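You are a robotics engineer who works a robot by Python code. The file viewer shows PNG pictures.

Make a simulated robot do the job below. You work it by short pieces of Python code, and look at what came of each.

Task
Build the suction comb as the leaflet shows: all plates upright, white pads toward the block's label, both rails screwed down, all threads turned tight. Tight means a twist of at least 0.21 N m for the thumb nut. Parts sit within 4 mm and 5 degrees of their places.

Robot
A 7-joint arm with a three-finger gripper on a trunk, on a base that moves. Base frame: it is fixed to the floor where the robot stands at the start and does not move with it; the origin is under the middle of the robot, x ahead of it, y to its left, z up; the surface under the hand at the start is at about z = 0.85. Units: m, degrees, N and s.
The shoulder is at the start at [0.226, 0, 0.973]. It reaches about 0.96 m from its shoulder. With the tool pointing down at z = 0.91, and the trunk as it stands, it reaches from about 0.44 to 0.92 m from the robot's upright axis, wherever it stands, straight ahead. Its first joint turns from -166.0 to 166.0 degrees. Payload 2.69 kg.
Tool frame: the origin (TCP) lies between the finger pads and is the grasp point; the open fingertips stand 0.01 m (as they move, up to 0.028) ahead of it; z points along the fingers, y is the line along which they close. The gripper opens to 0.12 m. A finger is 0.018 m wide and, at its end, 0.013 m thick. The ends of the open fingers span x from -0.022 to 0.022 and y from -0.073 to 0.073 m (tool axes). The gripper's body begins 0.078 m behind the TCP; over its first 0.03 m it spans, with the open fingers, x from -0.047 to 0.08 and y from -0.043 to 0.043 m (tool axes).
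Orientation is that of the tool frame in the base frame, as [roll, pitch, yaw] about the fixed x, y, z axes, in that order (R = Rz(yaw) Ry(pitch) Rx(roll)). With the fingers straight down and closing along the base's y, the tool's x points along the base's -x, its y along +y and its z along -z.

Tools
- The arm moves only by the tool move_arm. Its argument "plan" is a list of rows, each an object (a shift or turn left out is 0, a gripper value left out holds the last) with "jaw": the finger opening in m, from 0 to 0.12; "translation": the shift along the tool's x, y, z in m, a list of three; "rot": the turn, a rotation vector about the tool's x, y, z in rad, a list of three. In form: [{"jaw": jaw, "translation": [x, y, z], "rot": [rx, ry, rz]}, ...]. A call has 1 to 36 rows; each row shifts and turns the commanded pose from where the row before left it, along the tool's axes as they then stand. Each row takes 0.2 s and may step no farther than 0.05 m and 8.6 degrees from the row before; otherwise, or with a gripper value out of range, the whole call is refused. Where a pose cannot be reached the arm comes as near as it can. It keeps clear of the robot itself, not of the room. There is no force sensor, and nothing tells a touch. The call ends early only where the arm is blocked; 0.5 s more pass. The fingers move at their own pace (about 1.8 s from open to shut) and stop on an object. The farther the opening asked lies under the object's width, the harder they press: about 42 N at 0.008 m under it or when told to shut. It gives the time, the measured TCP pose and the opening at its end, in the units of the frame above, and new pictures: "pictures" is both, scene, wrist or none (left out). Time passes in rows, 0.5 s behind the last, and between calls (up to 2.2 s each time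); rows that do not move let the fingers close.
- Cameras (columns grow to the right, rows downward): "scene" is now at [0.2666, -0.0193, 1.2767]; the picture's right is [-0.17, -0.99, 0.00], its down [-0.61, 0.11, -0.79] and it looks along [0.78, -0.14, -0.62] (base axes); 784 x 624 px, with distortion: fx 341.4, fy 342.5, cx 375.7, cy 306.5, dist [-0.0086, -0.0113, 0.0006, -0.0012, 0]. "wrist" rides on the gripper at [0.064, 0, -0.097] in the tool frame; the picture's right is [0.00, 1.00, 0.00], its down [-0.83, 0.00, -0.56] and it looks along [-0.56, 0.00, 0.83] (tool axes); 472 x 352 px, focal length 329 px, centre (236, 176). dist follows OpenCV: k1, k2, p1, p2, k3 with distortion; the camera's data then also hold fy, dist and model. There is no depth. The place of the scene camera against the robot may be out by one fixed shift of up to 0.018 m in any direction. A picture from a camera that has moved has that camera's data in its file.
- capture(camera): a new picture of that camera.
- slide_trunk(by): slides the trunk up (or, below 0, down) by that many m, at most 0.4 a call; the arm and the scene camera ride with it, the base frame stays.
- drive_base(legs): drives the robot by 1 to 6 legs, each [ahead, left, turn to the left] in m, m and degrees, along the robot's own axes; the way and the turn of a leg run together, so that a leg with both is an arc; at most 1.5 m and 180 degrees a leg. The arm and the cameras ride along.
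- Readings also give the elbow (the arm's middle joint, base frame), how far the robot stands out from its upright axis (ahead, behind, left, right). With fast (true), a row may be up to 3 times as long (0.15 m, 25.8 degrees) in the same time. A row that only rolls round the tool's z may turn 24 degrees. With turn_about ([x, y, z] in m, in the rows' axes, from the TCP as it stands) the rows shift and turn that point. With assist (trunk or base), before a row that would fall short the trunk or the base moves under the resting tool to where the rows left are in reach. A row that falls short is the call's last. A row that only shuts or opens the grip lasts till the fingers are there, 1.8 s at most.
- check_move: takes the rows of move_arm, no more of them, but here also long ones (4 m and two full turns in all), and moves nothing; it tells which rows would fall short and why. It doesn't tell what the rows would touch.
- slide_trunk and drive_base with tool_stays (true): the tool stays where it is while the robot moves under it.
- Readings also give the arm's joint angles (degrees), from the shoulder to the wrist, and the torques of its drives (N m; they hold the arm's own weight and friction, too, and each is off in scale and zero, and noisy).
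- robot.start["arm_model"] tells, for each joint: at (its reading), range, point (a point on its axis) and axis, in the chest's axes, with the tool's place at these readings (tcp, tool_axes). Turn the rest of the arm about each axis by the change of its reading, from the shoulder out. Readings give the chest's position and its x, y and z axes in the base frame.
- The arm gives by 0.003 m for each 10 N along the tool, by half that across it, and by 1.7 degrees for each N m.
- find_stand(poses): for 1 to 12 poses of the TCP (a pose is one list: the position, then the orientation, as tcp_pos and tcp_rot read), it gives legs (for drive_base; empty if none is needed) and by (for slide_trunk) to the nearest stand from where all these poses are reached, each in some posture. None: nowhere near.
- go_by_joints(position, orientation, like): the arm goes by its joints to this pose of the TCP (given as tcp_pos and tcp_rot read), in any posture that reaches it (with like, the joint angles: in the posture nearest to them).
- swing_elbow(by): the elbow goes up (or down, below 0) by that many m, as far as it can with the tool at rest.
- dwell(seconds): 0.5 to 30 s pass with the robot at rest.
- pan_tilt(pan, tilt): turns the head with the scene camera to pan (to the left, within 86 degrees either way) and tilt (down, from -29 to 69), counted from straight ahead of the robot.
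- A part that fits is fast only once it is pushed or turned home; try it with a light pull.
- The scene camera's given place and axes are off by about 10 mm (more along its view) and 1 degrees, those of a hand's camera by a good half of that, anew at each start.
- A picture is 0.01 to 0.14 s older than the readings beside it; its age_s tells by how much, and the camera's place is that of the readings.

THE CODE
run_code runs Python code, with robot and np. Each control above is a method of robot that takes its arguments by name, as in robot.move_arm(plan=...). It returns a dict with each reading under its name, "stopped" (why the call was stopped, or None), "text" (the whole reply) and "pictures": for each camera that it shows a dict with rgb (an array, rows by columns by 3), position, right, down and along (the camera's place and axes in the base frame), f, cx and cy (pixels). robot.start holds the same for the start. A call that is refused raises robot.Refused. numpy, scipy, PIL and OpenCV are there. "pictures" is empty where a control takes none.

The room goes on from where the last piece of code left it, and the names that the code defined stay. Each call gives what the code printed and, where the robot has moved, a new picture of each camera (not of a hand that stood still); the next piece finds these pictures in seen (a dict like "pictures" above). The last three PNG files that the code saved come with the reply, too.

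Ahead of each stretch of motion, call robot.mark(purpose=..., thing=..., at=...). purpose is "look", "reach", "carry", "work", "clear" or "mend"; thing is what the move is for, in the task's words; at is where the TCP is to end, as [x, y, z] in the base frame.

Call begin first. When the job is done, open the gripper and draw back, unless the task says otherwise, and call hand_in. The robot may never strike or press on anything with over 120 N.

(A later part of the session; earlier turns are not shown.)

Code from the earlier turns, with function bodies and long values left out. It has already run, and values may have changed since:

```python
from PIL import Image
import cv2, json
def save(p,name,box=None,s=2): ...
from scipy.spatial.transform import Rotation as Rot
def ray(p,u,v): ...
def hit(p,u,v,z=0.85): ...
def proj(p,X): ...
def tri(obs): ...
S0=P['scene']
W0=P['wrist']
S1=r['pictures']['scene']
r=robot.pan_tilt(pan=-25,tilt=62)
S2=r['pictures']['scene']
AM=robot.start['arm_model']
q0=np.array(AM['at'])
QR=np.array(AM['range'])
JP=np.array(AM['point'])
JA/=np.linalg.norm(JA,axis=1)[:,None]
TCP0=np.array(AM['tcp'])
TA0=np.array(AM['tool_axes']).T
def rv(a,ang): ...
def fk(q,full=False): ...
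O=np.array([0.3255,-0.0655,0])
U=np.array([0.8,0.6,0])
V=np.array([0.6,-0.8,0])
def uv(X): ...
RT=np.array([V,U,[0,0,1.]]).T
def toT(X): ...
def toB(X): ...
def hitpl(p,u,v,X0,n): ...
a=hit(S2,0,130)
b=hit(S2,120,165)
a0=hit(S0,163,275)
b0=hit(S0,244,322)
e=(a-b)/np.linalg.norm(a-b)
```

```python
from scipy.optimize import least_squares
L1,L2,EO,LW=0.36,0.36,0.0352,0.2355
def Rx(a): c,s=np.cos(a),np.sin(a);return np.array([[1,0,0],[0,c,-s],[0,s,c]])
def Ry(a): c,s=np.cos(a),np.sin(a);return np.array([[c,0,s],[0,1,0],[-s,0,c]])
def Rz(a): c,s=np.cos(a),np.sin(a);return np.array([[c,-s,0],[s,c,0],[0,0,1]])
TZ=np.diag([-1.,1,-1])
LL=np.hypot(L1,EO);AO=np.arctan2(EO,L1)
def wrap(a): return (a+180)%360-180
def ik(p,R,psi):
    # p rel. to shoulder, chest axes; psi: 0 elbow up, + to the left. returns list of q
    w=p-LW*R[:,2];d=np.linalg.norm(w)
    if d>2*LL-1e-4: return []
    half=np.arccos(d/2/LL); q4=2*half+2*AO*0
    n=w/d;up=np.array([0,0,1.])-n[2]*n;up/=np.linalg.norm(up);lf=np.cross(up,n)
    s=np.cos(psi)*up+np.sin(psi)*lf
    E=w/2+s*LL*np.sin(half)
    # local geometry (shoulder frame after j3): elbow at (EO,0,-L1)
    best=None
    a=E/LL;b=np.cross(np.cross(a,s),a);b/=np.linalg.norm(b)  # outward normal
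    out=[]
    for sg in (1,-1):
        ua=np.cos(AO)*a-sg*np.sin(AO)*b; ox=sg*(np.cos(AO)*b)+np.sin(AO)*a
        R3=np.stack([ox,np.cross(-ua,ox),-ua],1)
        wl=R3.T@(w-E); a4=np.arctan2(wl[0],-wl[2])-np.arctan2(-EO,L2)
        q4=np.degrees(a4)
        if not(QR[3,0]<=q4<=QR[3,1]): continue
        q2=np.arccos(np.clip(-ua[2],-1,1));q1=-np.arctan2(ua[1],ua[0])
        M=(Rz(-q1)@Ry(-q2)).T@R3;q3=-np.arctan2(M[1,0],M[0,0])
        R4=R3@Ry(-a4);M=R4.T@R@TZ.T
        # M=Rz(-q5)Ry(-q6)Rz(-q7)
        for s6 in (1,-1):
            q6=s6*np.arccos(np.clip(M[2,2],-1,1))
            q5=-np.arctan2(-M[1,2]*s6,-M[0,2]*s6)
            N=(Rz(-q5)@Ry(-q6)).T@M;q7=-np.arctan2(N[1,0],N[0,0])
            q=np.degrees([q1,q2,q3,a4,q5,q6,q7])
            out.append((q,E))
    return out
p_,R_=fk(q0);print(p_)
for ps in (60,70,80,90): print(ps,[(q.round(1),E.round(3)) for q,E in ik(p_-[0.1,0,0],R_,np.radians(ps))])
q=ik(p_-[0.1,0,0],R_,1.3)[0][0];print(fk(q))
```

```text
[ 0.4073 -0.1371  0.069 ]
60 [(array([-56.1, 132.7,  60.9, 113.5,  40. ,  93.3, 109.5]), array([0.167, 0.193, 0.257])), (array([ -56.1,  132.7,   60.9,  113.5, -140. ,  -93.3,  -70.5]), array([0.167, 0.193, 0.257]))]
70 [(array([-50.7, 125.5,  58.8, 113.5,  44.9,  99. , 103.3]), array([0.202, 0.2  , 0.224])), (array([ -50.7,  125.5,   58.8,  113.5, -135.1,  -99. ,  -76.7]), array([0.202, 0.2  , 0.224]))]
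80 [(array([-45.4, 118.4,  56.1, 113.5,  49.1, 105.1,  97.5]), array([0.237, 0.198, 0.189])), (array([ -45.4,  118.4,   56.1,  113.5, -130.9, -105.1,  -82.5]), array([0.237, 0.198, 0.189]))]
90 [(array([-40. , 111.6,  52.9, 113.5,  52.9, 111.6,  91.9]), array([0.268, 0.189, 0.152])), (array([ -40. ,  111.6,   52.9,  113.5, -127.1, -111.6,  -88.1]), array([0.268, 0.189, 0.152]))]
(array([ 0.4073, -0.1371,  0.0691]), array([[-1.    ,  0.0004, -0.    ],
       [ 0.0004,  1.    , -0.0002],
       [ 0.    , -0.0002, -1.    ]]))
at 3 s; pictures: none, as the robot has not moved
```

```python
def margin(q): return np.min(np.minimum(q-QR[:,0],QR[:,1]-q))
def Rtool(z,x):
    z=np.array(z,float);z/=np.linalg.norm(z);x=np.array(x,float);x-=z*(x@z);x/=np.linalg.norm(x);return np.stack([x,np.cross(z,x),z],1)
def Rtilt(th,cam=-1):
    t=np.radians(th);return Rtool([0,np.sin(t),-np.cos(t)],cam*np.array([0,np.cos(t),np.sin(t)]))
# obstacle points (bench frame)
obs=[]
for s in np.linspace(0,1,15):
    for t in np.linspace(0,1,8):
        obs.append([0.14-0.05*s+0.125*t,0.46+0.41*s,0.85+0.265*t])
for X in np.linspace(0.1,0.38,8):
    obs+= [[X,0.43,1.02],[X,0.33,1.0],[X,0.38,1.0]]
obs=np.array(obs)
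def segd(a,b,Pn):
    ab=b-a;t=np.clip((Pn-a)@ab/(ab@ab),0,1);return np.linalg.norm(Pn-(a+t[:,None]*ab),axis=1).min()
def opts(sh,p,R,hd=0,step=6):
    res=[];H=Rz(np.radians(hd))
    for ps in np.arange(-180,180,step):
        for q,E in ik(H.T@(p-sh),H.T@R,np.radians(ps)):
            m=margin(q)
            if m<0: continue
            Ew=sh+H@E;W=p-LW*R[:,2]
            c=min(segd(sh,Ew,obs),segd(Ew,W,obs),Ew[2]-0.85 if Ew[0]>-0.05 else 1)-0.065
            res.append((ps,m,c,q,Ew))
    return res
def score(sh,p,R,side=None):
    o=[x for x in opts(sh,p,R) if side is None or x[0]*side>=0]
    if not o: return (-99,None)
    b=max(o,key=lambda x:min(x[1],x[2]*300));return (round(min(b[1],b[2]*300),1),b[0])
import time;t0=time.time()
for Xs in (-0.05,0.0):
  for Ys in (0.3,0.4,0.5,0.6,0.7):
    for th in (30,45,60,75):
        sh=np.array([Xs,Ys,1.036])
        ps=[(np.array([0.1,0.32,0.965]),Rtilt(th)),(np.array([0.38,0.32,0.965]),Rtilt(th)),(np.array([0.36,0.78,1.0]),Rtilt(th-90)),(np.array([0.50,0.78,1.03]),Rtilt(th-90))]
        print(Xs,Ys,th,[score(sh,p,R) for p,R in ps])
print(time.time()-t0)
```

```text
-0.05 0.3 30 [(-99, None), (np.float64(26.3), np.int64(-96)), (-99, None), (-99, None)]
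-0.05 0.3 45 [(-99, None), (np.float64(27.3), np.int64(-90)), (-99, None), (-99, None)]
-0.05 0.3 60 [(-99, None), (np.float64(27.5), np.int64(-90)), (-99, None), (-99, None)]
-0.05 0.3 75 [(-99, None), (np.float64(27.6), np.int64(-84)), (np.float64(6.7), np.int64(54)), (-99, None)]
-0.05 0.4 30 [(np.float64(1.6), np.int64(-120)), (np.float64(21.0), np.int64(-90)), (-99, None), (-99, None)]
-0.05 0.4 45 [(np.float64(5.5), np.int64(-132)), (np.float64(22.6), np.int64(-84)), (np.float64(-1.0), np.int64(30)), (-99, None)]
-0.05 0.4 60 [(np.float64(9.1), np.int64(-96)), (np.float64(22.8), np.int64(-84)), (np.float64(5.0), np.int64(60)), (-99, None)]
-0.05 0.4 75 [(np.float64(12.3), np.int64(-84)), (np.float64(22.7), np.int64(-78)), (np.float64(8.9), np.int64(72)), (-99, None)]
-0.05 0.5 30 [(np.float64(15.3), np.int64(-96)), (np.float64(20.0), np.int64(-84)), (np.float64(-3.5), np.int64(36)), (-99, None)]
-0.05 0.5 45 [(np.float64(21.0), np.int64(-84)), (np.float64(21.3), np.int64(-84)), (np.float64(2.0), np.int64(54)), (-99, None)]
-0.05 0.5 60 [(np.float64(20.4), np.int64(-78)), (np.float64(20.8), np.int64(-78)), (np.float64(6.1), np.int64(66)), (np.float64(4.6), np.int64(42))]
-0.05 0.5 75 [(np.float64(17.9), np.int64(-72)), (np.float64(19.4), np.int64(-66)), (np.float64(7.9), np.int64(78)), (np.float64(7.0), np.int64(66))]
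-0.05 0.6 30 [(np.float64(15.3), np.int64(-84)), (np.float64(18.1), np.int64(-84)), (np.float64(11.4), np.int64(90)), (np.float64(2.2), np.int64(30))]
-0.05 0.6 45 [(np.float64(13.6), np.int64(-78)), (np.float64(16.7), np.int64(-78)), (np.float64(7.4), np.int64(66)), (np.float64(4.5), np.int64(54))]
-0.05 0.6 60 [(np.float64(11.5), np.int64(-66)), (np.float64(13.6), np.int64(-60)), (np.float64(8.1), np.int64(72)), (np.float64(6.5), np.int64(66))]
-0.05 0.6 75 [(np.float64(6.2), np.int64(-54)), (np.float64(6.6), np.int64(-66)), (np.float64(8.3), np.int64(78)), (np.float64(7.4), np.int64(72))]
-0.05 0.7 30 [(np.float64(11.2), np.int64(-72)), (np.float64(12.9), np.int64(-66)), (np.float64(23.8), np.int64(108)), (np.float64(16.5), np.int64(78))]
-0.05 0.7 45 [(np.float64(7.6), np.int64(-66)), (np.float64(4.3), np.int64(-36)), (np.float64(16.3), np.int64(84)), (np.float64(15.0), np.int64(78))]
-0.05 0.7 60 [(np.float64(2.1), np.int64(-42)), (-99, None), (np.float64(12.7), np.int64(78)), (np.float64(12.0), np.int64(78))]
-0.05 0.7 75 [(-99, None), (-99, None), (np.float64(11.1), np.int64(78)), (np.float64(10.1), np.int64(78))]
0.0 0.3 30 [(-99, None), (np.float64(13.6), np.int64(-90)), (-99, None), (-99, None)]
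0.0 0.3 45 [(-99, None), (np.float64(13.6), np.int64(-102)), (-99, None), (-99, None)]
0.0 0.3 60 [(-99, None), (np.float64(13.6), np.int64(-108)), (-99, None), (-99, None)]
0.0 0.3 75 [(-99, None), (np.float64(13.6), np.int64(-102)), (np.float64(7.8), np.int64(66)), (-99, None)]
0.0 0.4 30 [(-99, None), (np.float64(12.2), np.int64(-78)), (-99, None), (-99, None)]
0.0 0.4 45 [(np.float64(1.8), np.int64(-120)), (np.float64(12.2), np.int64(-84)), (np.float64(1.7), np.int64(42)), (-99, None)]
0.0 0.4 60 [(np.float64(5.6), np.int64(-132)), (np.float64(12.2), np.int64(-78)), (np.float64(5.1), np.int64(66)), (-99, None)]
0.0 0.4 75 [(np.float64(9.0), np.int64(-126)), (np.float64(12.2), np.int64(-72)), (np.float64(8.4), np.int64(72)), (np.float64(4.8), np.int64(54))]
0.0 0.5 30 [(np.float64(12.1), np.int64(-78)), (np.float64(11.6), np.int64(-78)), (np.float64(-2.7), np.int64(48)), (np.float64(-7.0), np.int64(36))]
0.0 0.5 45 [(np.float64(17.2), np.int64(-84)), (np.float64(11.8), np.int64(-72)), (np.float64(1.8), np.int64(60)), (np.float64(4.0), np.int64(42))]
0.0 0.5 60 [(np.float64(16.1), np.int64(-78)), (np.float64(11.2), np.int64(-66)), (np.float64(5.1), np.int64(72)), (np.float64(5.0), np.int64(66))]
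0.0 0.5 75 [(np.float64(14.1), np.int64(-66)), (np.float64(10.1), np.int64(-60)), (np.float64(8.3), np.int64(78)), (np.float64(7.5), np.int64(72))]
0.0 0.6 30 [(np.float64(14.8), np.int64(-78)), (np.float64(14.3), np.int64(-78)), (np.float64(11.9), np.int64(90)), (np.float64(3.5), np.int64(48))]
0.0 0.6 45 [(np.float64(12.6), np.int64(-72)), (np.float64(13.0), np.int64(-72)), (np.float64(7.6), np.int64(72)), (np.float64(5.1), np.int64(66))]
0.0 0.6 60 [(np.float64(8.5), np.int64(-66)), (np.float64(11.3), np.int64(-60)), (np.float64(8.1), np.int64(72)), (np.float64(6.9), np.int64(72))]
0.0 0.6 75 [(np.float64(4.0), np.int64(-48)), (np.float64(7.8), np.int64(-48)), (np.float64(8.7), np.int64(78)), (np.float64(6.1), np.int64(72))]
0.0 0.7 30 [(np.float64(10.9), np.int64(-72)), (np.float64(14.1), np.int64(-72)), (np.float64(24.3), np.int64(102)), (np.float64(14.3), np.int64(78))]
0.0 0.7 45 [(np.float64(6.2), np.int64(-60)), (np.float64(8.6), np.int64(-48)), (np.float64(16.9), np.int64(114)), (np.float64(14.2), np.int64(78))]
0.0 0.7 60 [(np.float64(0.9), np.int64(-42)), (-99, None), (np.float64(13.1), np.int64(84)), (np.float64(11.3), np.int64(78))]
0.0 0.7 75 [(-99, None), (-99, None), (np.float64(11.1), np.int64(78)), (np.float64(9.5), np.int64(78))]
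3.6505632400512695
at 3 s; pictures: none, as the robot has not moved
```

```python
from scipy.spatial.transform import Slerp
LOG=[]
ST={}
def upd(r):
    ST['r']=r;ST['p']=np.array(r['tcp_pos']);ST['R']=Rot.from_euler('xyz',r['tcp_rot'],degrees=True).as_matrix();ST['q']=np.array(r['joint angles'])
    LOG.append({k:v for k,v in r.items() if k!='pictures'});return r
def poseT(): return toT(ST['p']),RT.T@ST['R']
def baseT():
    x,y,h=ST['r']['robot x, y, heading'];t=toT([x,y,0]);return np.array([t[0],t[1],h+np.degrees(np.arctan2(0.8,0.6))])
def show(r=None):
    r=r or ST['r'];p,R=poseT()
    print('t',r['time'],'stop',r['stopped'],'| p',p.round(4),'z',R[:,2].round(3),'y',R[:,1].round(3),'w',r['width'],'\n q',r['joint angles'],'tq',r['joint torques'],'elb',toT(r['elbow']).round(3),'base',baseT().round(4),'chest z',r['chest position'][2])
def mkrows(p0,R0,seq):
    rows=[];p,R=p0,R0
    for s in seq:
        pn,Rn=s[0],s[1]
        row={'translation':[float(x) for x in R.T@(pn-p)],'rot':[float(x) for x in Rot.from_matrix(R.T@Rn).as_rotvec()]}
        if len(s)>2 and s[2] is not None: row['jaw']=float(s[2])
        rows.append(row);p,R=pn,Rn
    return rows
def path(p0,R0,wps,v=0.04,w=7.0,smooth=0.0,ease=True):
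    # polyline through waypoints (p,R[,jaw]), corners rounded, eased ends
    Ps=[p0]+[np.array(x[0],float) for x in wps];Rs=[R0]+[x[1] for x in wps];Js=[x[2] if len(x)>2 else None for x in wps]
    d=[max(np.linalg.norm(Ps[i+1]-Ps[i])/v,np.degrees(Rot.from_matrix(Rs[i].T@Rs[i+1]).magnitude())/w,1e-3) for i in range(len(wps))]
    s=np.r_[0,np.cumsum(d)];Tt=s[-1]
    sl=Slerp(s,Rot.from_matrix(np.array(Rs)));Ps=np.array(Ps)
    def at(t):
        h=min(smooth,t,Tt-t)
        ts=np.clip(t+np.linspace(-h,h,9),0,Tt) if h>0 else np.array([t])
        return np.stack([np.interp(ts,s,Ps[:,k]) for k in range(3)],1).mean(0),sl(ts).mean().as_matrix()
    if ease and Tt>1.5:
        n=int(np.ceil(Tt+1));st=np.ones(n);st[0]=st[-1]=0.5
    else:
        n=max(1,int(np.ceil(Tt)));st=np.ones(n)
    ts=np.minimum(np.cumsum(st)/st.sum()*Tt,Tt);out=[]
    for t in ts:
        p,R=at(t);i=min(np.searchsorted(s,t-1e-9)-1,len(wps)-1);out.append((p,R,Js[max(i,0)]))
    return out
upd(r);show()
Hh=Rz(np.radians(0.1))
pl=np.array([0.60,0.0,1.17]);Rl=Rtool([np.sin(0.17),0,-np.cos(0.17)],[-1,0,0])
sh=np.array([0.2265,0,1.036])
for ps in range(30,120,10):
    for q,E in ik(pl-sh,Rl,np.radians(ps))[:1]: print(ps,q.round(0),(E+sh).round(3))
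pl2=pl-[0,0,0.063]
seq=path(ST['p'],ST['R'],[(pl2,Rl)])
print(robot.check_move(plan=mkrows(ST['p'],ST['R'],seq))['text'])
```

```text
t 3.0 stop None | p [0.182  0.1235 1.0424] z [ 0.001  0.001 -1.   ] y [-0.8  0.6 -0. ] w 0.1199 
 q [-39.4, 110.8, 52.5, 113.5, 53.3, 112.3, 91.3] tq [0.11, 12.16, -7.71, -4.43, -0.1, 0.17, -0.01] elb [-0.098  0.29   1.119] base [-0.2466 -0.219  53.2301] chest z 0.9729
30 [-104.  156.   56.  105.   24.   80.  156.] [0.225 0.132 1.373]
40 [-94. 149.  58. 105.  31.  84. 149.] [0.244 0.169 1.355]
50 [-87. 143.  58. 105.  37.  88. 143.] [0.268 0.202 1.333]
60 [-80. 136.  57. 105.  43.  94. 137.] [0.296 0.228 1.308]
70 [-74. 129.  55. 105.  49.  99. 131.] [0.327 0.248 1.28 ]
80 [-68. 123.  52. 105.  54. 105. 126.] [0.359 0.26  1.25 ]
90 [-63. 117.  49. 105.  58. 112. 121.] [0.393 0.264 1.219]
100 [-57. 111.  45. 105.  63. 119. 117.] [0.427 0.26  1.188]
110 [-51. 106.  41. 105.  67. 126. 113.] [0.46  0.248 1.158]
every row is in reach
at 3 s; pictures: scene, wrist
```

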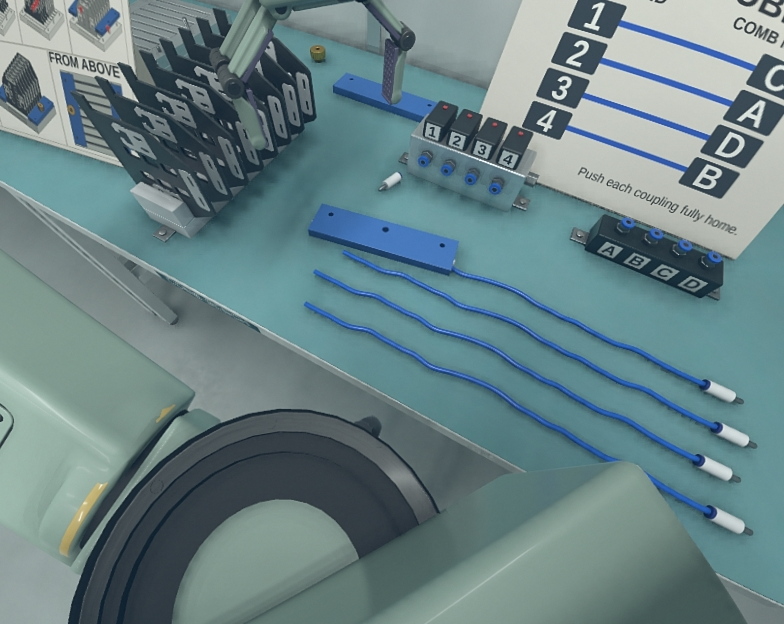

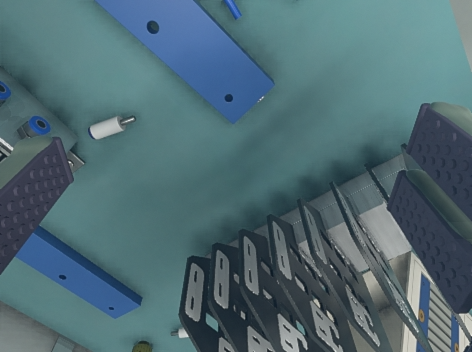

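```python
robot.mark(purpose="look", thing="leaflet and block", at=[0.60,0.0,1.17])
upd(robot.slide_trunk(by=0.062));show()
seq=path(ST['p'],ST['R'],[(pl,Rl)])
r=upd(robot.move_arm(plan=mkrows(ST['p'],ST['R'],seq),pictures='both'));show()
W1=r['pictures']['wrist'];S3=r['pictures']['scene']
save(W1,'a.png',None,3)
```

```text
t 4.3 stop None | p [0.1805 0.1239 1.1058] z [ 0.001  0.001 -1.   ] y [-0.8  0.6 -0. ] w 0.1199 
 q [-39.4, 110.9, 52.5, 113.5, 53.2, 112.4, 91.3] tq [0.43, 12.69, -7.99, -4.63, -0.18, 0.26, 0.02] elb [-0.098  0.288  1.182] base [-0.2466 -0.219  53.2301] chest z 1.0347
t 6.0 stop None | p [0.1138 0.2568 1.1683] z [ 0.101  0.133 -0.986] y [-0.801  0.599 -0.002] w 0.1199 
 q [-59.5, 113.9, 47.4, 105.0, 60.4, 115.1, 118.7] tq [0.38, 12.83, -7.05, -4.36, 0.25, 0.1, -0.04] elb [-0.212  0.259  1.202] base [-0.2466 -0.219  53.2301] chest z 1.0356
at 6 s; pictures: scene, wrist, a.png
```

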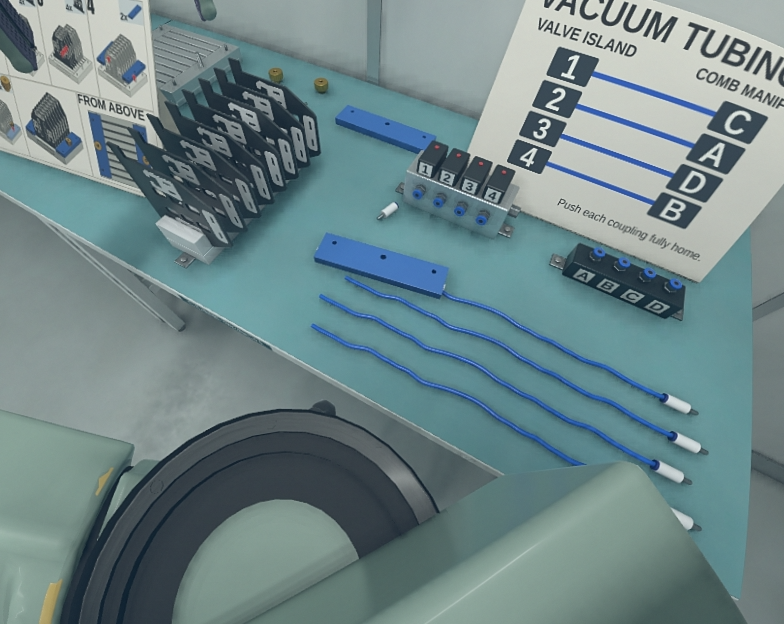

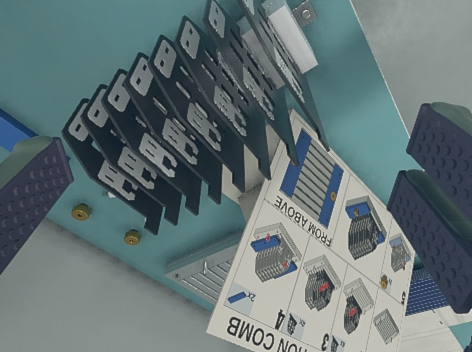

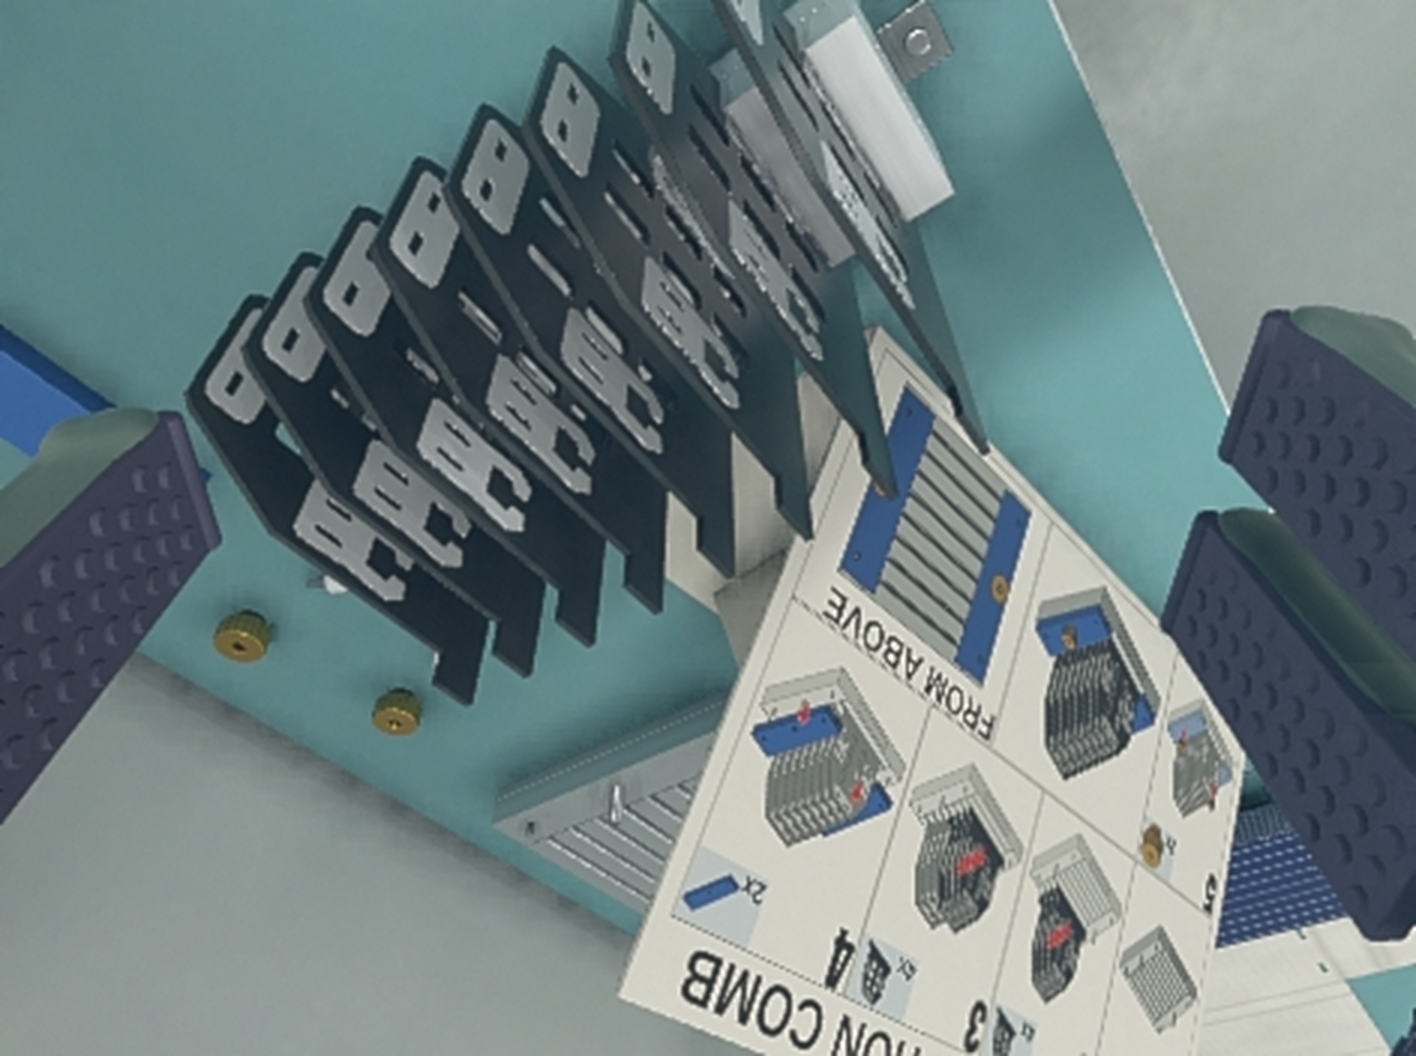

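```python
h=np.cross(e,[0,0,1.]); h*=np.sign(h@V)
for tilt in (28,32,36):
    up=np.cos(np.radians(tilt))*np.array([0,0,1.])+np.sin(np.radians(tilt))*h;n=np.cross(e,up)
    print(tilt,toT(hitpl(W1,207,332,b,n)),toT(hit(W1,291,108)))
def leg_to(X,Y,hd):
    bx,by,bh=baseT();d=Rz(-np.radians(bh))@np.array([X-bx,Y-by,0]);th=np.radians(hd-bh)
    if abs(th)>1e-4: d=Rz(-th/2)@d*(th/2)/np.sin(th/2)
    return [float(d[0]),float(d[1]),float(hd-bh)]
print(leg_to(-0.31,0.72,0))
robot.mark(purpose="look", thing="leaflet and block", at=[float(x) for x in toB([0.29,0.72,1.168])])
r=upd(robot.drive_base(legs=[leg_to(-0.31,0.72,0)]));show();print(r['text'])
```

```text
28 [0.29   0.4484 1.124 ] [0.1527 0.4411 0.85  ]
32 [0.3071 0.4678 1.1141] [0.1527 0.4411 0.85  ]
36 [0.3244 0.4874 1.1041] [0.1527 0.4411 0.85  ]
[0.37745801589867667, 0.8999197201400377, -53.23010235415599]
t 13.3 stop None | p [0.2993 0.7001 1.168 ] z [ 0.17  -0.003 -0.985] y [ 0.005  1.    -0.002] w 0.1199 
 q [-59.5, 113.9, 47.4, 105.0, 60.4, 115.1, 118.6] tq [-0.11, 12.68, -7.39, -4.11, 0.23, 0.02, -0.03] elb [0.111 0.964 1.2  ] base [-0.3033  0.7069 -0.3699] chest z 1.0359
time: 13.3
tcp_pos: [1.0652, 0.1151, 1.168]
tcp_rot: [-179.9, 9.8, 126.6]
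width: 0.1199
joint angles: [-59.5, 113.9, 47.4, 105.0, 60.4, 115.1, 118.6]
joint torques: [-0.11, 12.68, -7.39, -4.11, 0.23, 0.02, -0.03]
elbow: [1.163, 0.4243, 1.1998]
trunk travel left (down, up): [-0.612, 0.001]
robot x, y, heading: [0.709, 0.6013, -53.5]
stands out: [0.63, 0.306, 0.331, 0.306]
chest position: [0.7869, 0.4979, 1.0359]
chest axes: [[0.5951, -0.8036, 0.0002], [0.8036, 0.5951, 0.0003], [-0.0003, 0.0, 1.0]]
head pan, tilt: [-24.9, 61.9]
cut short: leg 1
at 13 s; pictures: scene, wrist
```

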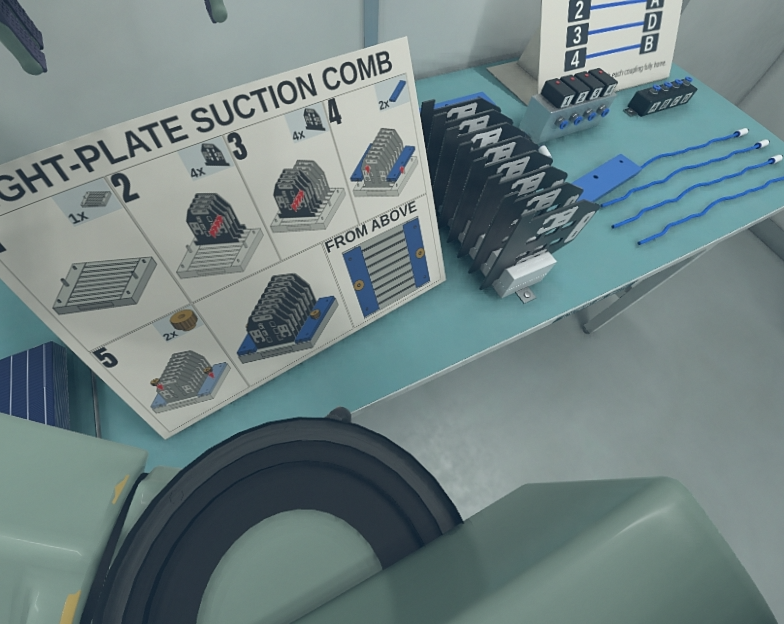

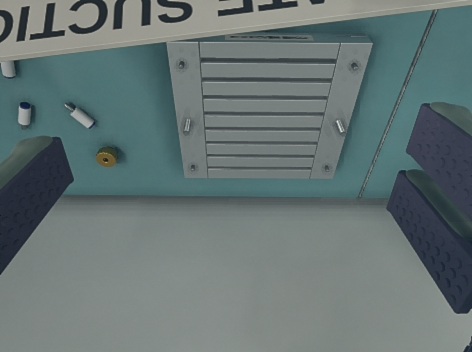

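```python
S4=seen['scene'];W2=seen['wrist']
print({k:v for k,v in W2.items() if k!='rgb'})
def avgcap(cam,n=6):
    ps=[robot.capture(camera=cam) for _ in range(n)]
    ps=[p['pictures'][cam] for p in ps]
    o=dict(ps[-1]);o['rgb']=np.mean([p['rgb'].astype(float) for p in ps],0).round().astype(np.uint8);o['rd']=dict(LOG[-1])
    return o
S4=avgcap('scene');W2=avgcap('wrist')
# rectify leaflet
src=np.float32([[408,37],[445,281],[167,438]])
up=np.cos(np.radians(30))*np.array([0,0,1.])+np.sin(np.radians(30))*h
BR=hit(S4,445,281);BL=hit(S4,167,438);print(toT(BR),toT(BL))
TR,res=tri([(S4,408,37),(W1,207,332)]);print(toT(TR),res)
def rect(p,o,ex,ey,w,hh,s):
    xs,ys=np.meshgrid(np.arange(int(w*s))/s,np.arange(int(hh*s))/s)
    X=o+xs.reshape(-1,1)*ex+ys.reshape(-1,1)*ey;m=proj(p,X).reshape(xs.shape+(2,)).astype(np.float32)
    return cv2.remap(p['rgb'],m[...,0],m[...,1],cv2.INTER_CUBIC)
ex=(BR-BL)/np.linalg.norm(BR-BL);ey=(BR-TR)/np.linalg.norm(BR-TR)
Image.fromarray(rect(S4,BL+(TR-BR),ex,ey,np.linalg.norm(BR-BL),np.linalg.norm(BR-TR),3600)).save('a.png')
save(W2,'b.png',(150,10,400,200),6)
```

```text
{'position': array([1.0165, 0.1795, 1.2533]), 'right': array([0.8002, 0.5997, 0.001 ]), 'down': array([ 0.4342, -0.5806,  0.6887]), 'along': array([ 0.4136, -0.5507, -0.725 ]), 'f': 328.8, 'cx': 236.0, 'cy': 176.0, 'age_s': 0.097}
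[0.1386 0.4531 0.85  ] [0.0881 0.8823 0.85  ]
[0.298  0.4586 1.1167] [0.0023, 0.0023]
at 13 s; pictures: a.png, b.png
```

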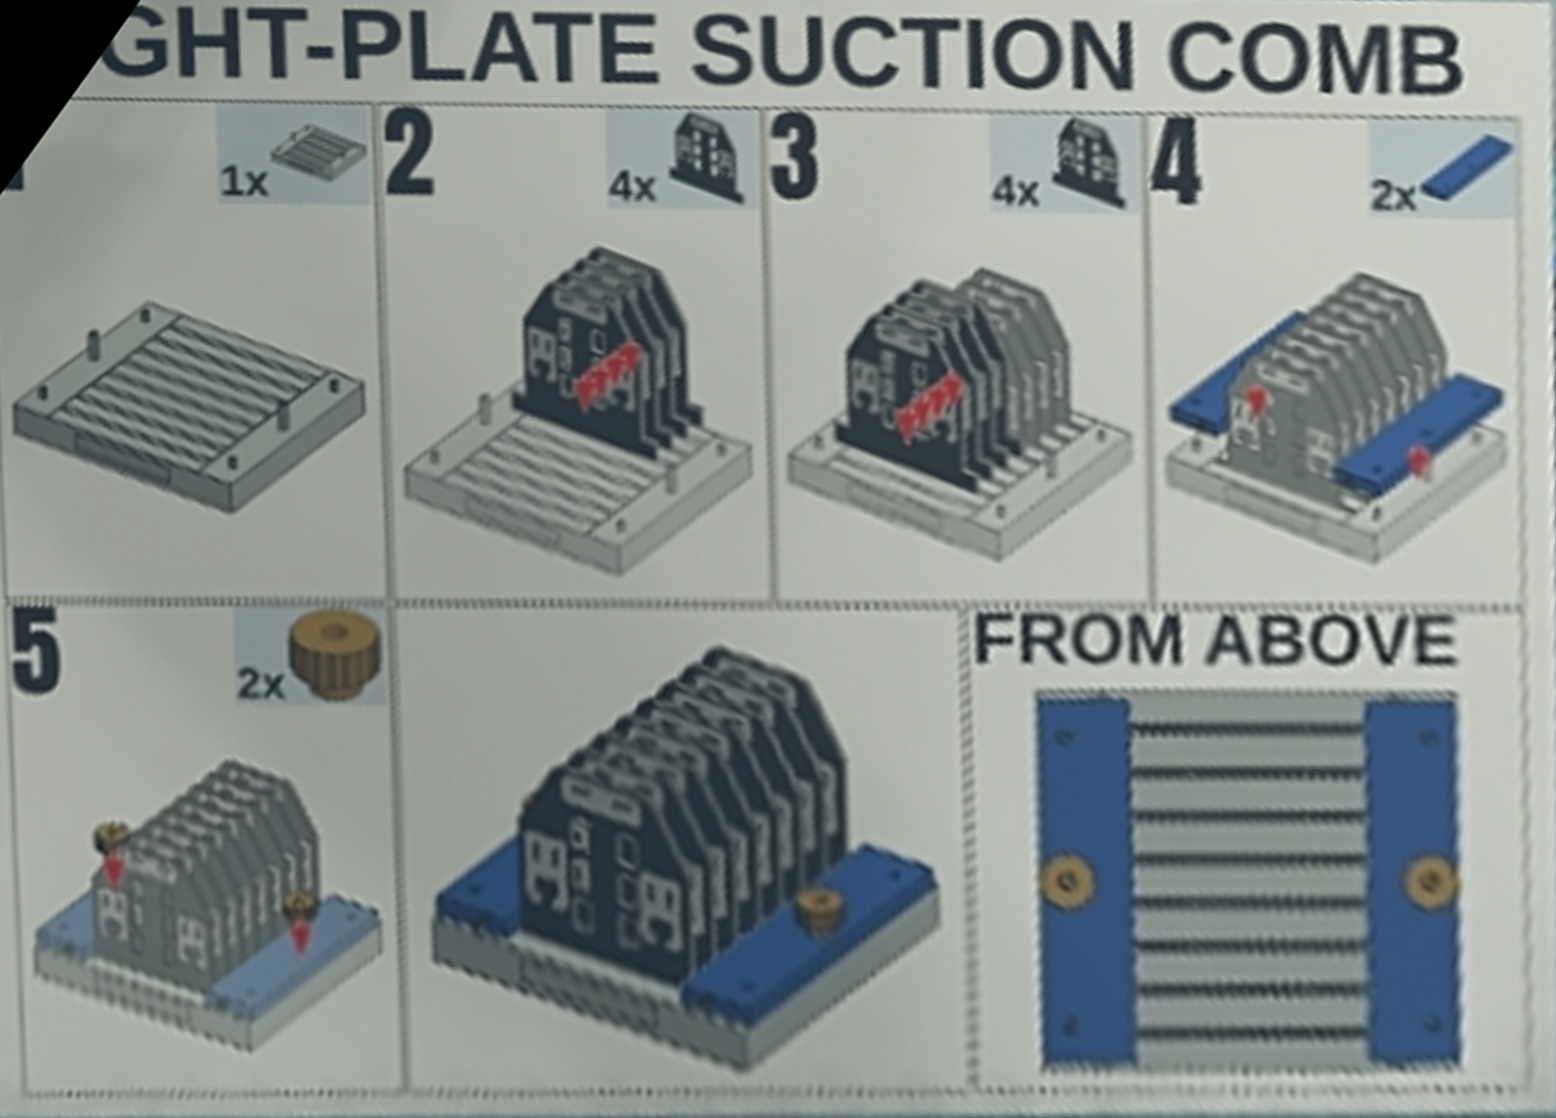

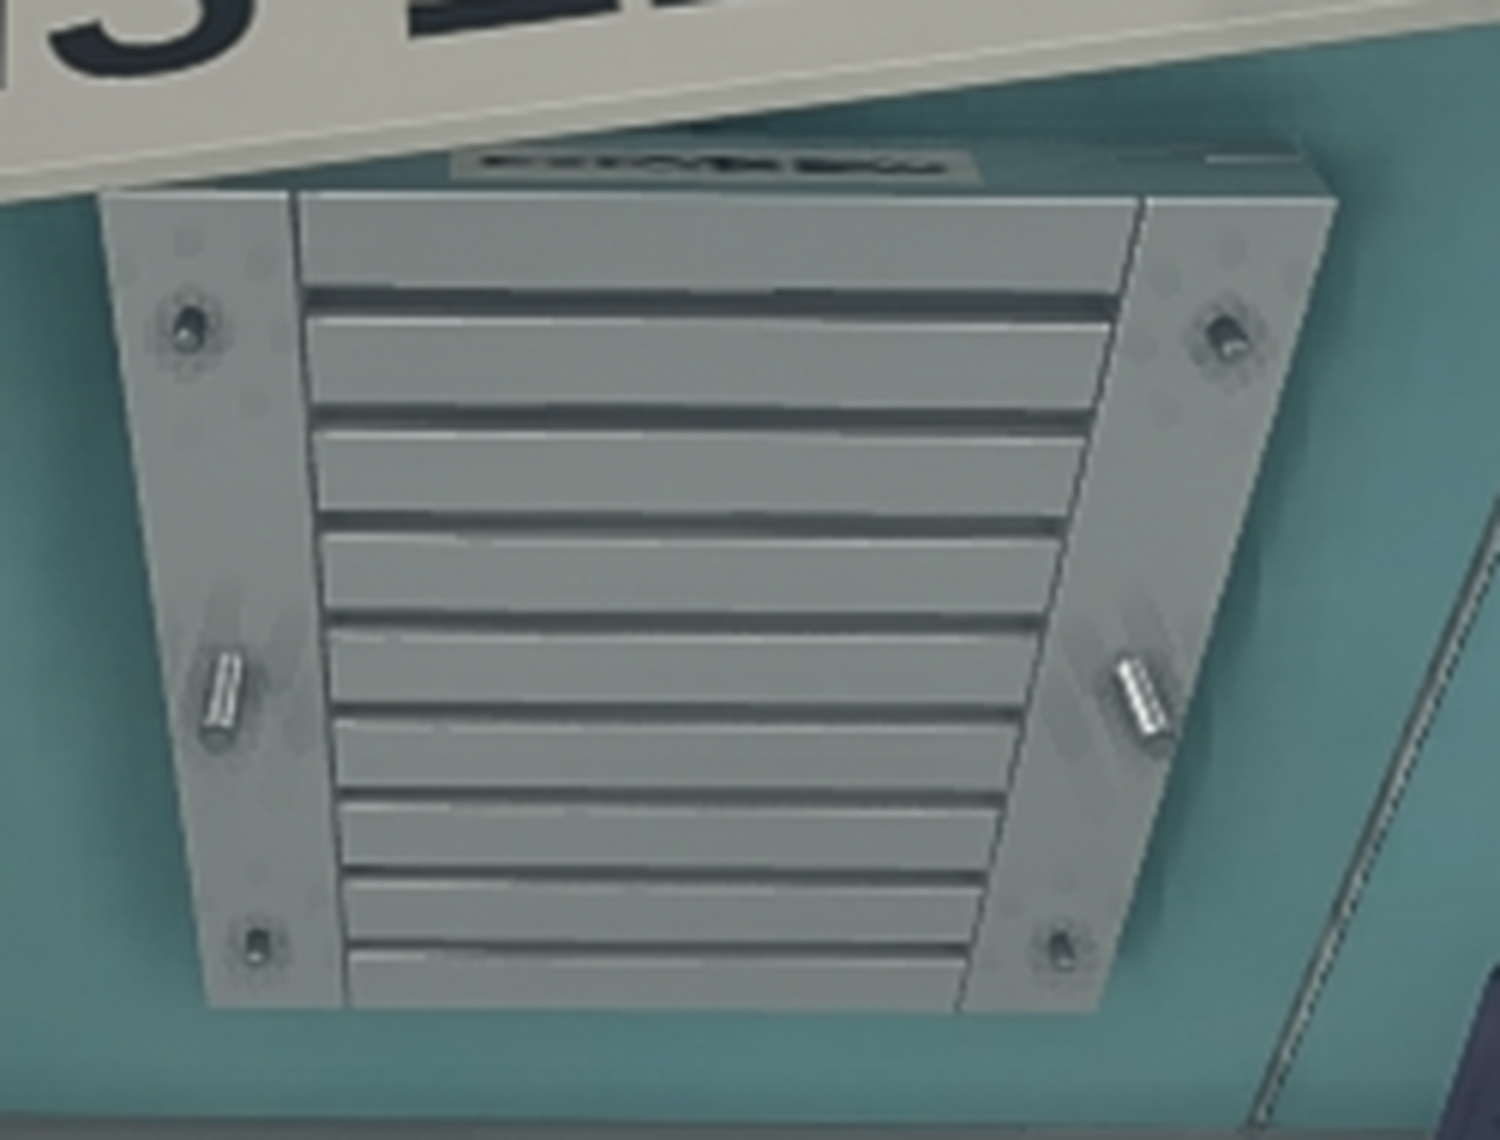

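```python
def px(x,y,box,s): return (box[0]+(x+0.5)/s-0.5,box[1]+(y+0.5)/s-0.5)
bx=(150,10)
pts=dict(FR=(100,192),FL=(1337,199),BR=(208,1005),BL=(1100,1010),iFR=(296,192),iFL=(1143,198),iBR=(347,1007),iBL=(960,1010),s1R=(305,302),s1L=(1115,308),s8R=(346,946),s8L=(970,950),studR=(230,660),studL=(1127,662),pinFR=(192,315),pinFL=(1218,325),pinBR=(262,935),pinBL=(1056,938))
for k,v in pts.items(): print(k,toT(hit(W2,*px(*v,bx,6),0.88)).round(4))
print('FLbottom',toT(hit(W2,*px(1302,150,bx,6),0.85)))
print('BR tri',(lambda a:(toT(a[0]),a[1]))(tri([(W2,*px(208,1005,bx,6)),(W1,165,273.5)])))
print('nut',(lambda a:(toT(a[0]),a[1]))(tri([(W2,106.5,160),(W1,131.5,239.5)])))
for uvp in [(62,196),(388,199),(358,199),(438,10)]: print(toT(hit(W2,*uvp)))
save(S4,'a.png',(400,60,680,320),5)
save(S3,'b.png',(90,20,470,310),4)
save(W2,'c.png',(0,30,160,200),6)
```

```text
FR [0.364  0.6215 0.88  ]
FL [0.3655 0.8544 0.88  ]
BR [0.5755 0.6188 0.88  ]
BL [0.5776 0.8527 0.88  ]
iFR [0.3641 0.6583 0.88  ]
iFL [0.3653 0.8178 0.88  ]
iBR [0.5762 0.6551 0.88  ]
iBL [0.5775 0.8159 0.88  ]
s1R [0.3854 0.6584 0.88  ]
s1L [0.3868 0.817  0.88  ]
s8R [0.5547 0.6561 0.88  ]
s8L [0.5563 0.8152 0.88  ]
studR [0.4684 0.6353 0.88  ]
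studL [0.4691 0.8368 0.88  ]
pinFR [0.388 0.636 0.88 ]
pinFL [0.3903 0.838  0.88  ]
pinBR [0.551  0.6351 0.88  ]
pinBL [0.5522 0.8364 0.88  ]
FLbottom [0.3676 0.8571 0.85  ]
BR tri (array([0.5726, 0.6194, 0.8836]), [0.0005, 0.0005])
nut (array([0.5486, 0.5014, 0.872 ]), [0.0013, 0.0013])
[0.6508 0.3879 0.85  ]
[0.6596 0.9757 0.85  ]
[0.6595 0.9212 0.85  ]
[0.3401 0.9313 0.85  ]
at 13 s; pictures: a.png, b.png, c.png
```

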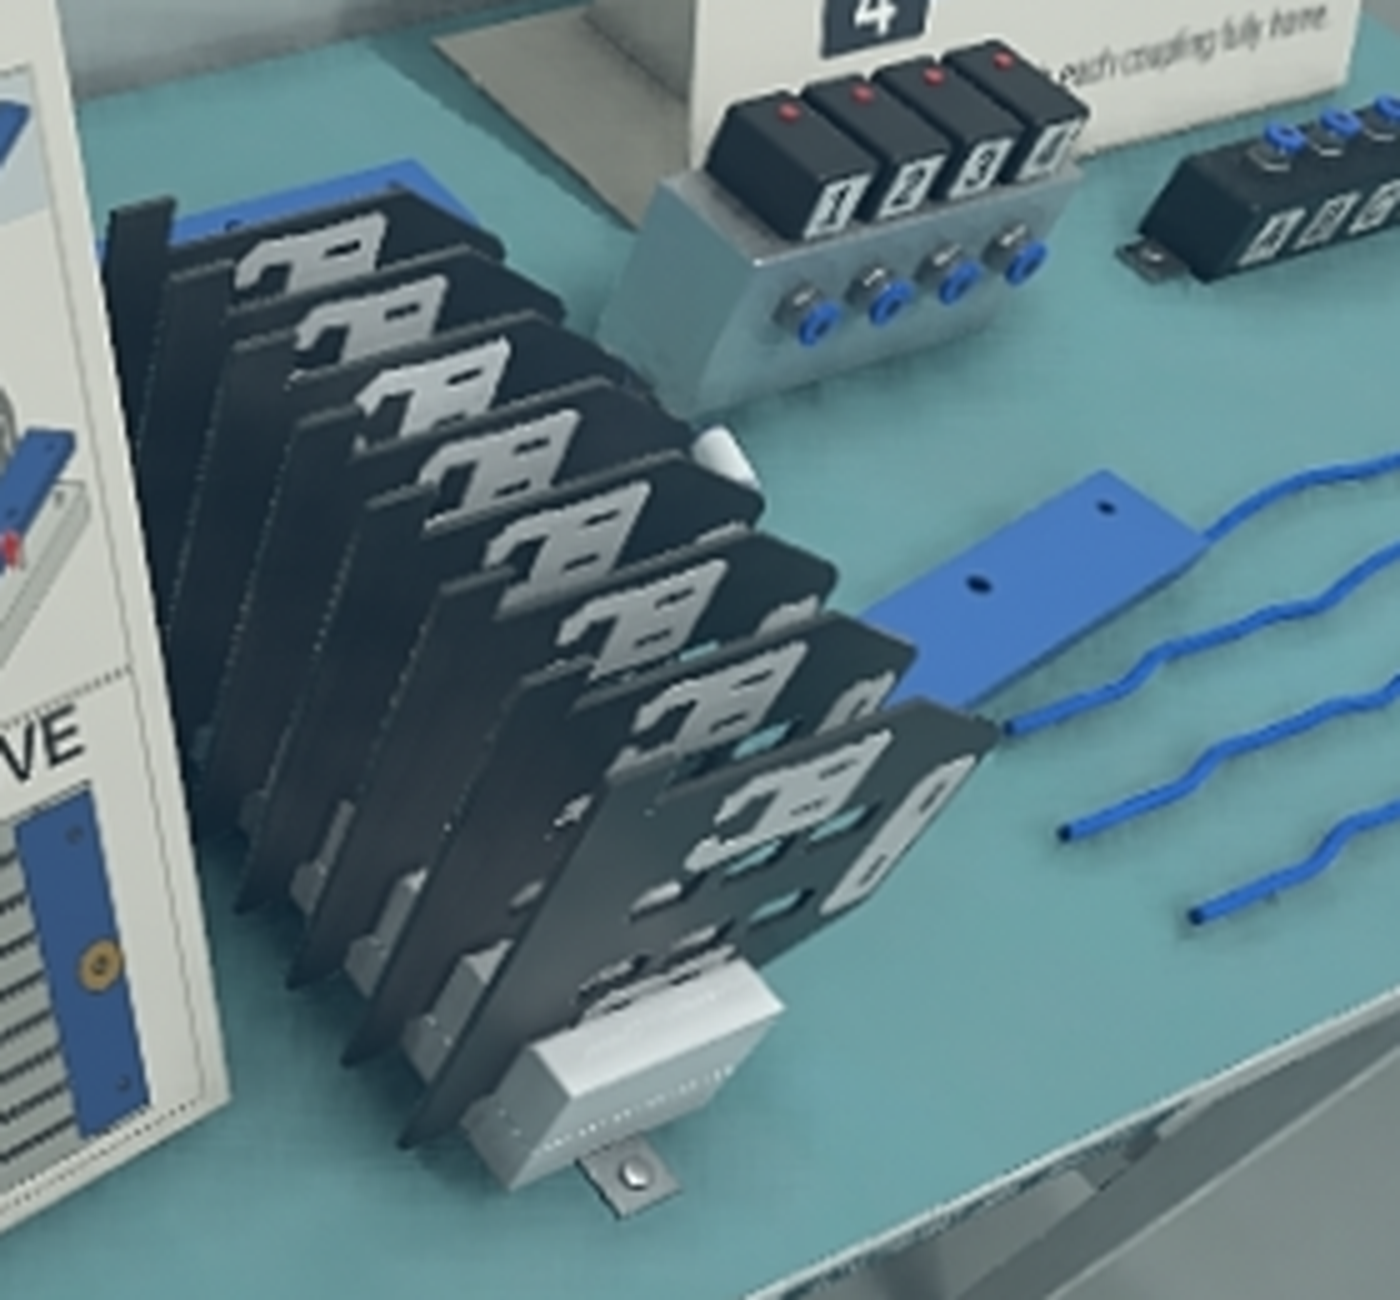

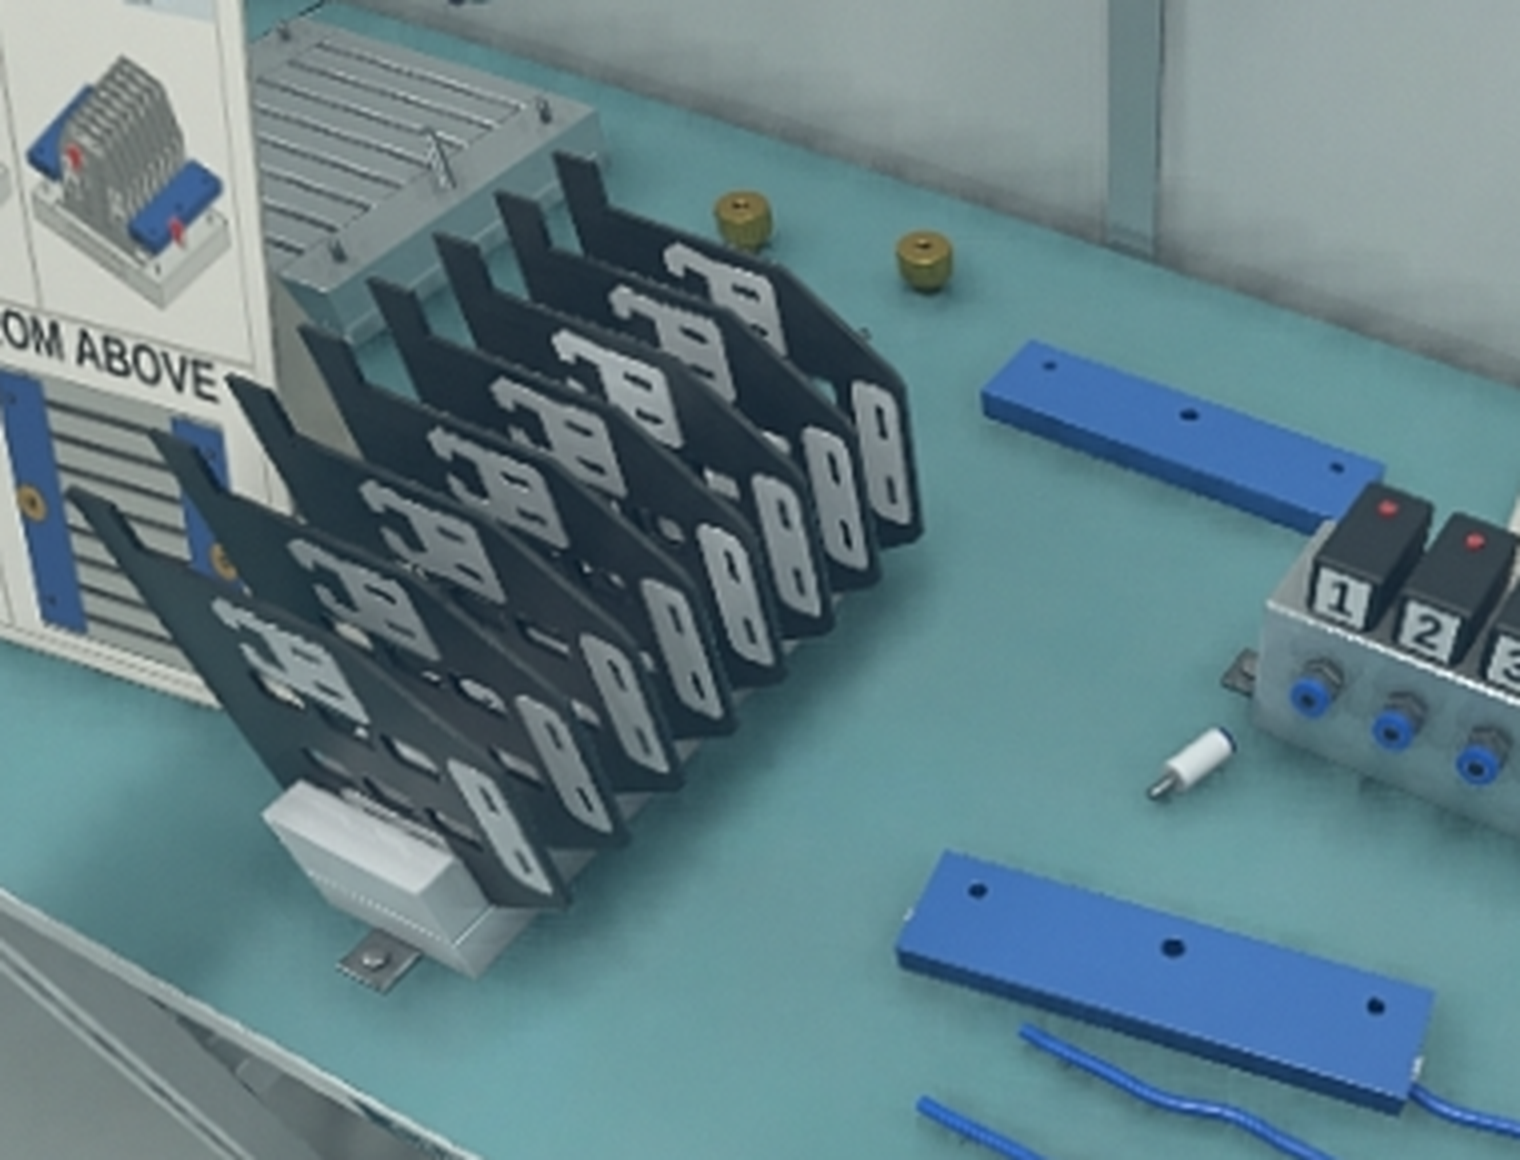

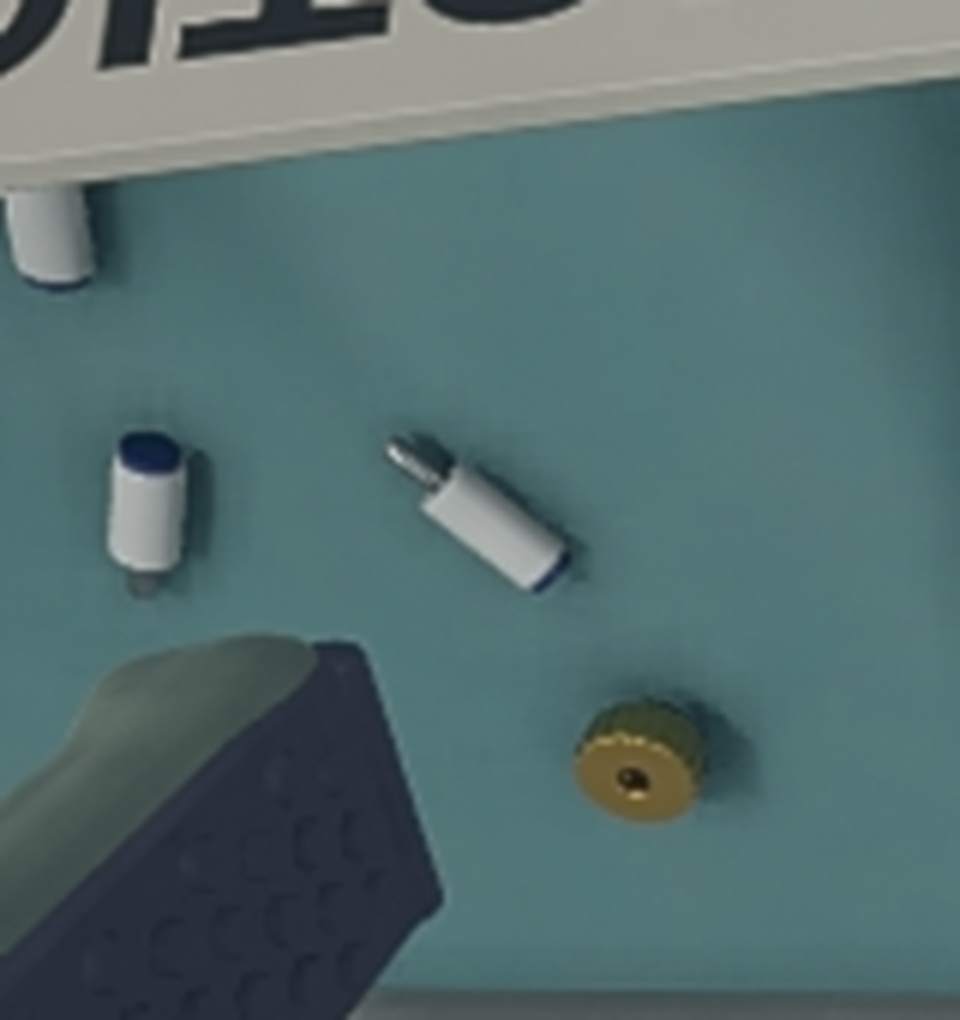

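```python
def T3(obs):
    X,res=tri(obs);return toT(X).round(4),res
w1=lambda x,y:(W1,*px(x,y,(0,0),3));s3=lambda x,y:(S3,*px(x,y,(90,20),4));s4=lambda x,y:(S4,*px(x,y,(400,60),5));w0=lambda x,y:(W0,*px(x,y,(0,0),3))
print('p8 tab',T3([w1(470,704),s3(555,153),s4(112,208)]),T3([w1(470,704),s4(112,208)]))
print('p8 tabin',T3([w1(433,682),s3(596,163),s4(174,198)]))
print('p8 sh',T3([w1(268,533),s3(783,266),s4(405,188)]))
print('p8 tipU',T3([w1(185,400),s3(905,383),s4(503,240)]),T3([w1(185,400),w0(538,945)]))
print('p8 tipL',T3([w1(250,295),s3(922,535)]),T3([w1(250,295),w0(565,770)]))
print('p1 tab',T3([w1(987,450),s3(68,492),s4(610,778)]))
print('p1 sh',T3([s3(318,630),s4(920,698)]))
print('p1 tipU',T3([s3(497,768),s4(998,725)]))
print('p1 lowtab',toT(hit(*s4(402,1146),0.855)))
for i,(a_,b_) in enumerate(zip([(987,450),(893,497),(810,538),(732,575),(660,612),(592,645),(530,675),(470,704)],[(68,492),(150,430),(226,377),(300,326),(370,280),(435,234),(497,193),(555,153)])):
    print(i+1,T3([w1(*a_),s3(*b_)]),toT(hit(*w1(*a_),1.012)).round(4))
print('rack',toT(hit(*s4(512,1190))),toT(hit(*s3(472,978))),T3([s4(783,1003),s3(420,893)]),T3([s4(570,1095),s3(263,815),w1(955,193)]))
```

```text
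p8 tab (array([0.3291, 0.4074, 1.0169]), [0.0128, 0.0113, 0.0032]) (array([0.3426, 0.4023, 1.0077]), [0.0015, 0.0015])
p8 tabin (array([0.329 , 0.3878, 1.0169]), [0.0127, 0.0109, 0.0043])
p8 sh (array([0.3277, 0.3051, 1.0013]), [0.0128, 0.01, 0.0053])
p8 tipU (array([0.3283, 0.2579, 0.9714]), [0.0114, 0.0087, 0.0042]) (array([0.3364, 0.2493, 0.9713]), [0.0007, 0.0007])
p8 tipL (array([0.3037, 0.2453, 0.9312]), [0.0087, 0.0087]) (array([0.3337, 0.2473, 0.9066]), [0.0005, 0.0005])
p1 tab (array([0.1009, 0.4112, 1.0159]), [0.0143, 0.0133, 0.0027])
p1 sh (array([0.0927, 0.3228, 1.0062]), [0.0004, 0.0004])
p1 tipU (array([0.0946, 0.2706, 0.9722]), [0.0015, 0.0015])
p1 lowtab [0.1015 0.4145 0.855 ]
1 (array([0.0974, 0.3963, 1.0289]), [0.0133, 0.0133]) [0.1117 0.4026 1.012 ]
2 (array([0.1264, 0.3885, 1.0357]), [0.0127, 0.0127]) [0.1452 0.4025 1.012 ]
3 (array([0.1529, 0.3819, 1.0408]), [0.0119, 0.0119]) [0.1773 0.4022 1.012 ]
4 (array([0.1784, 0.3747, 1.0461]), [0.0107, 0.0107]) [0.2094 0.4012 1.012 ]
5 (array([0.2052, 0.3716, 1.0483]), [0.0096, 0.0096]) [0.2423 0.4015 1.012 ]
6 (array([0.2302, 0.3668, 1.0518]), [0.0085, 0.0085]) [0.275 0.401 1.012]
7 (array([0.2566, 0.3647, 1.0528]), [0.0073, 0.0073]) [0.3069 0.4004 1.012 ]
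8 (array([0.2828, 0.3624, 1.0541]), [0.0065, 0.0065]) [0.3399 0.3998 1.012 ]
rack [0.0762 0.3901 0.85  ] [0.0679 0.3271 0.85  ] (array([0.0717, 0.3215, 0.9065]), [0.0029, 0.0029]) (array([0.0781, 0.3888, 0.9028]), [0.0021, 0.0139, 0.0149])
at 13 s; pictures: none, as the robot has not moved
```

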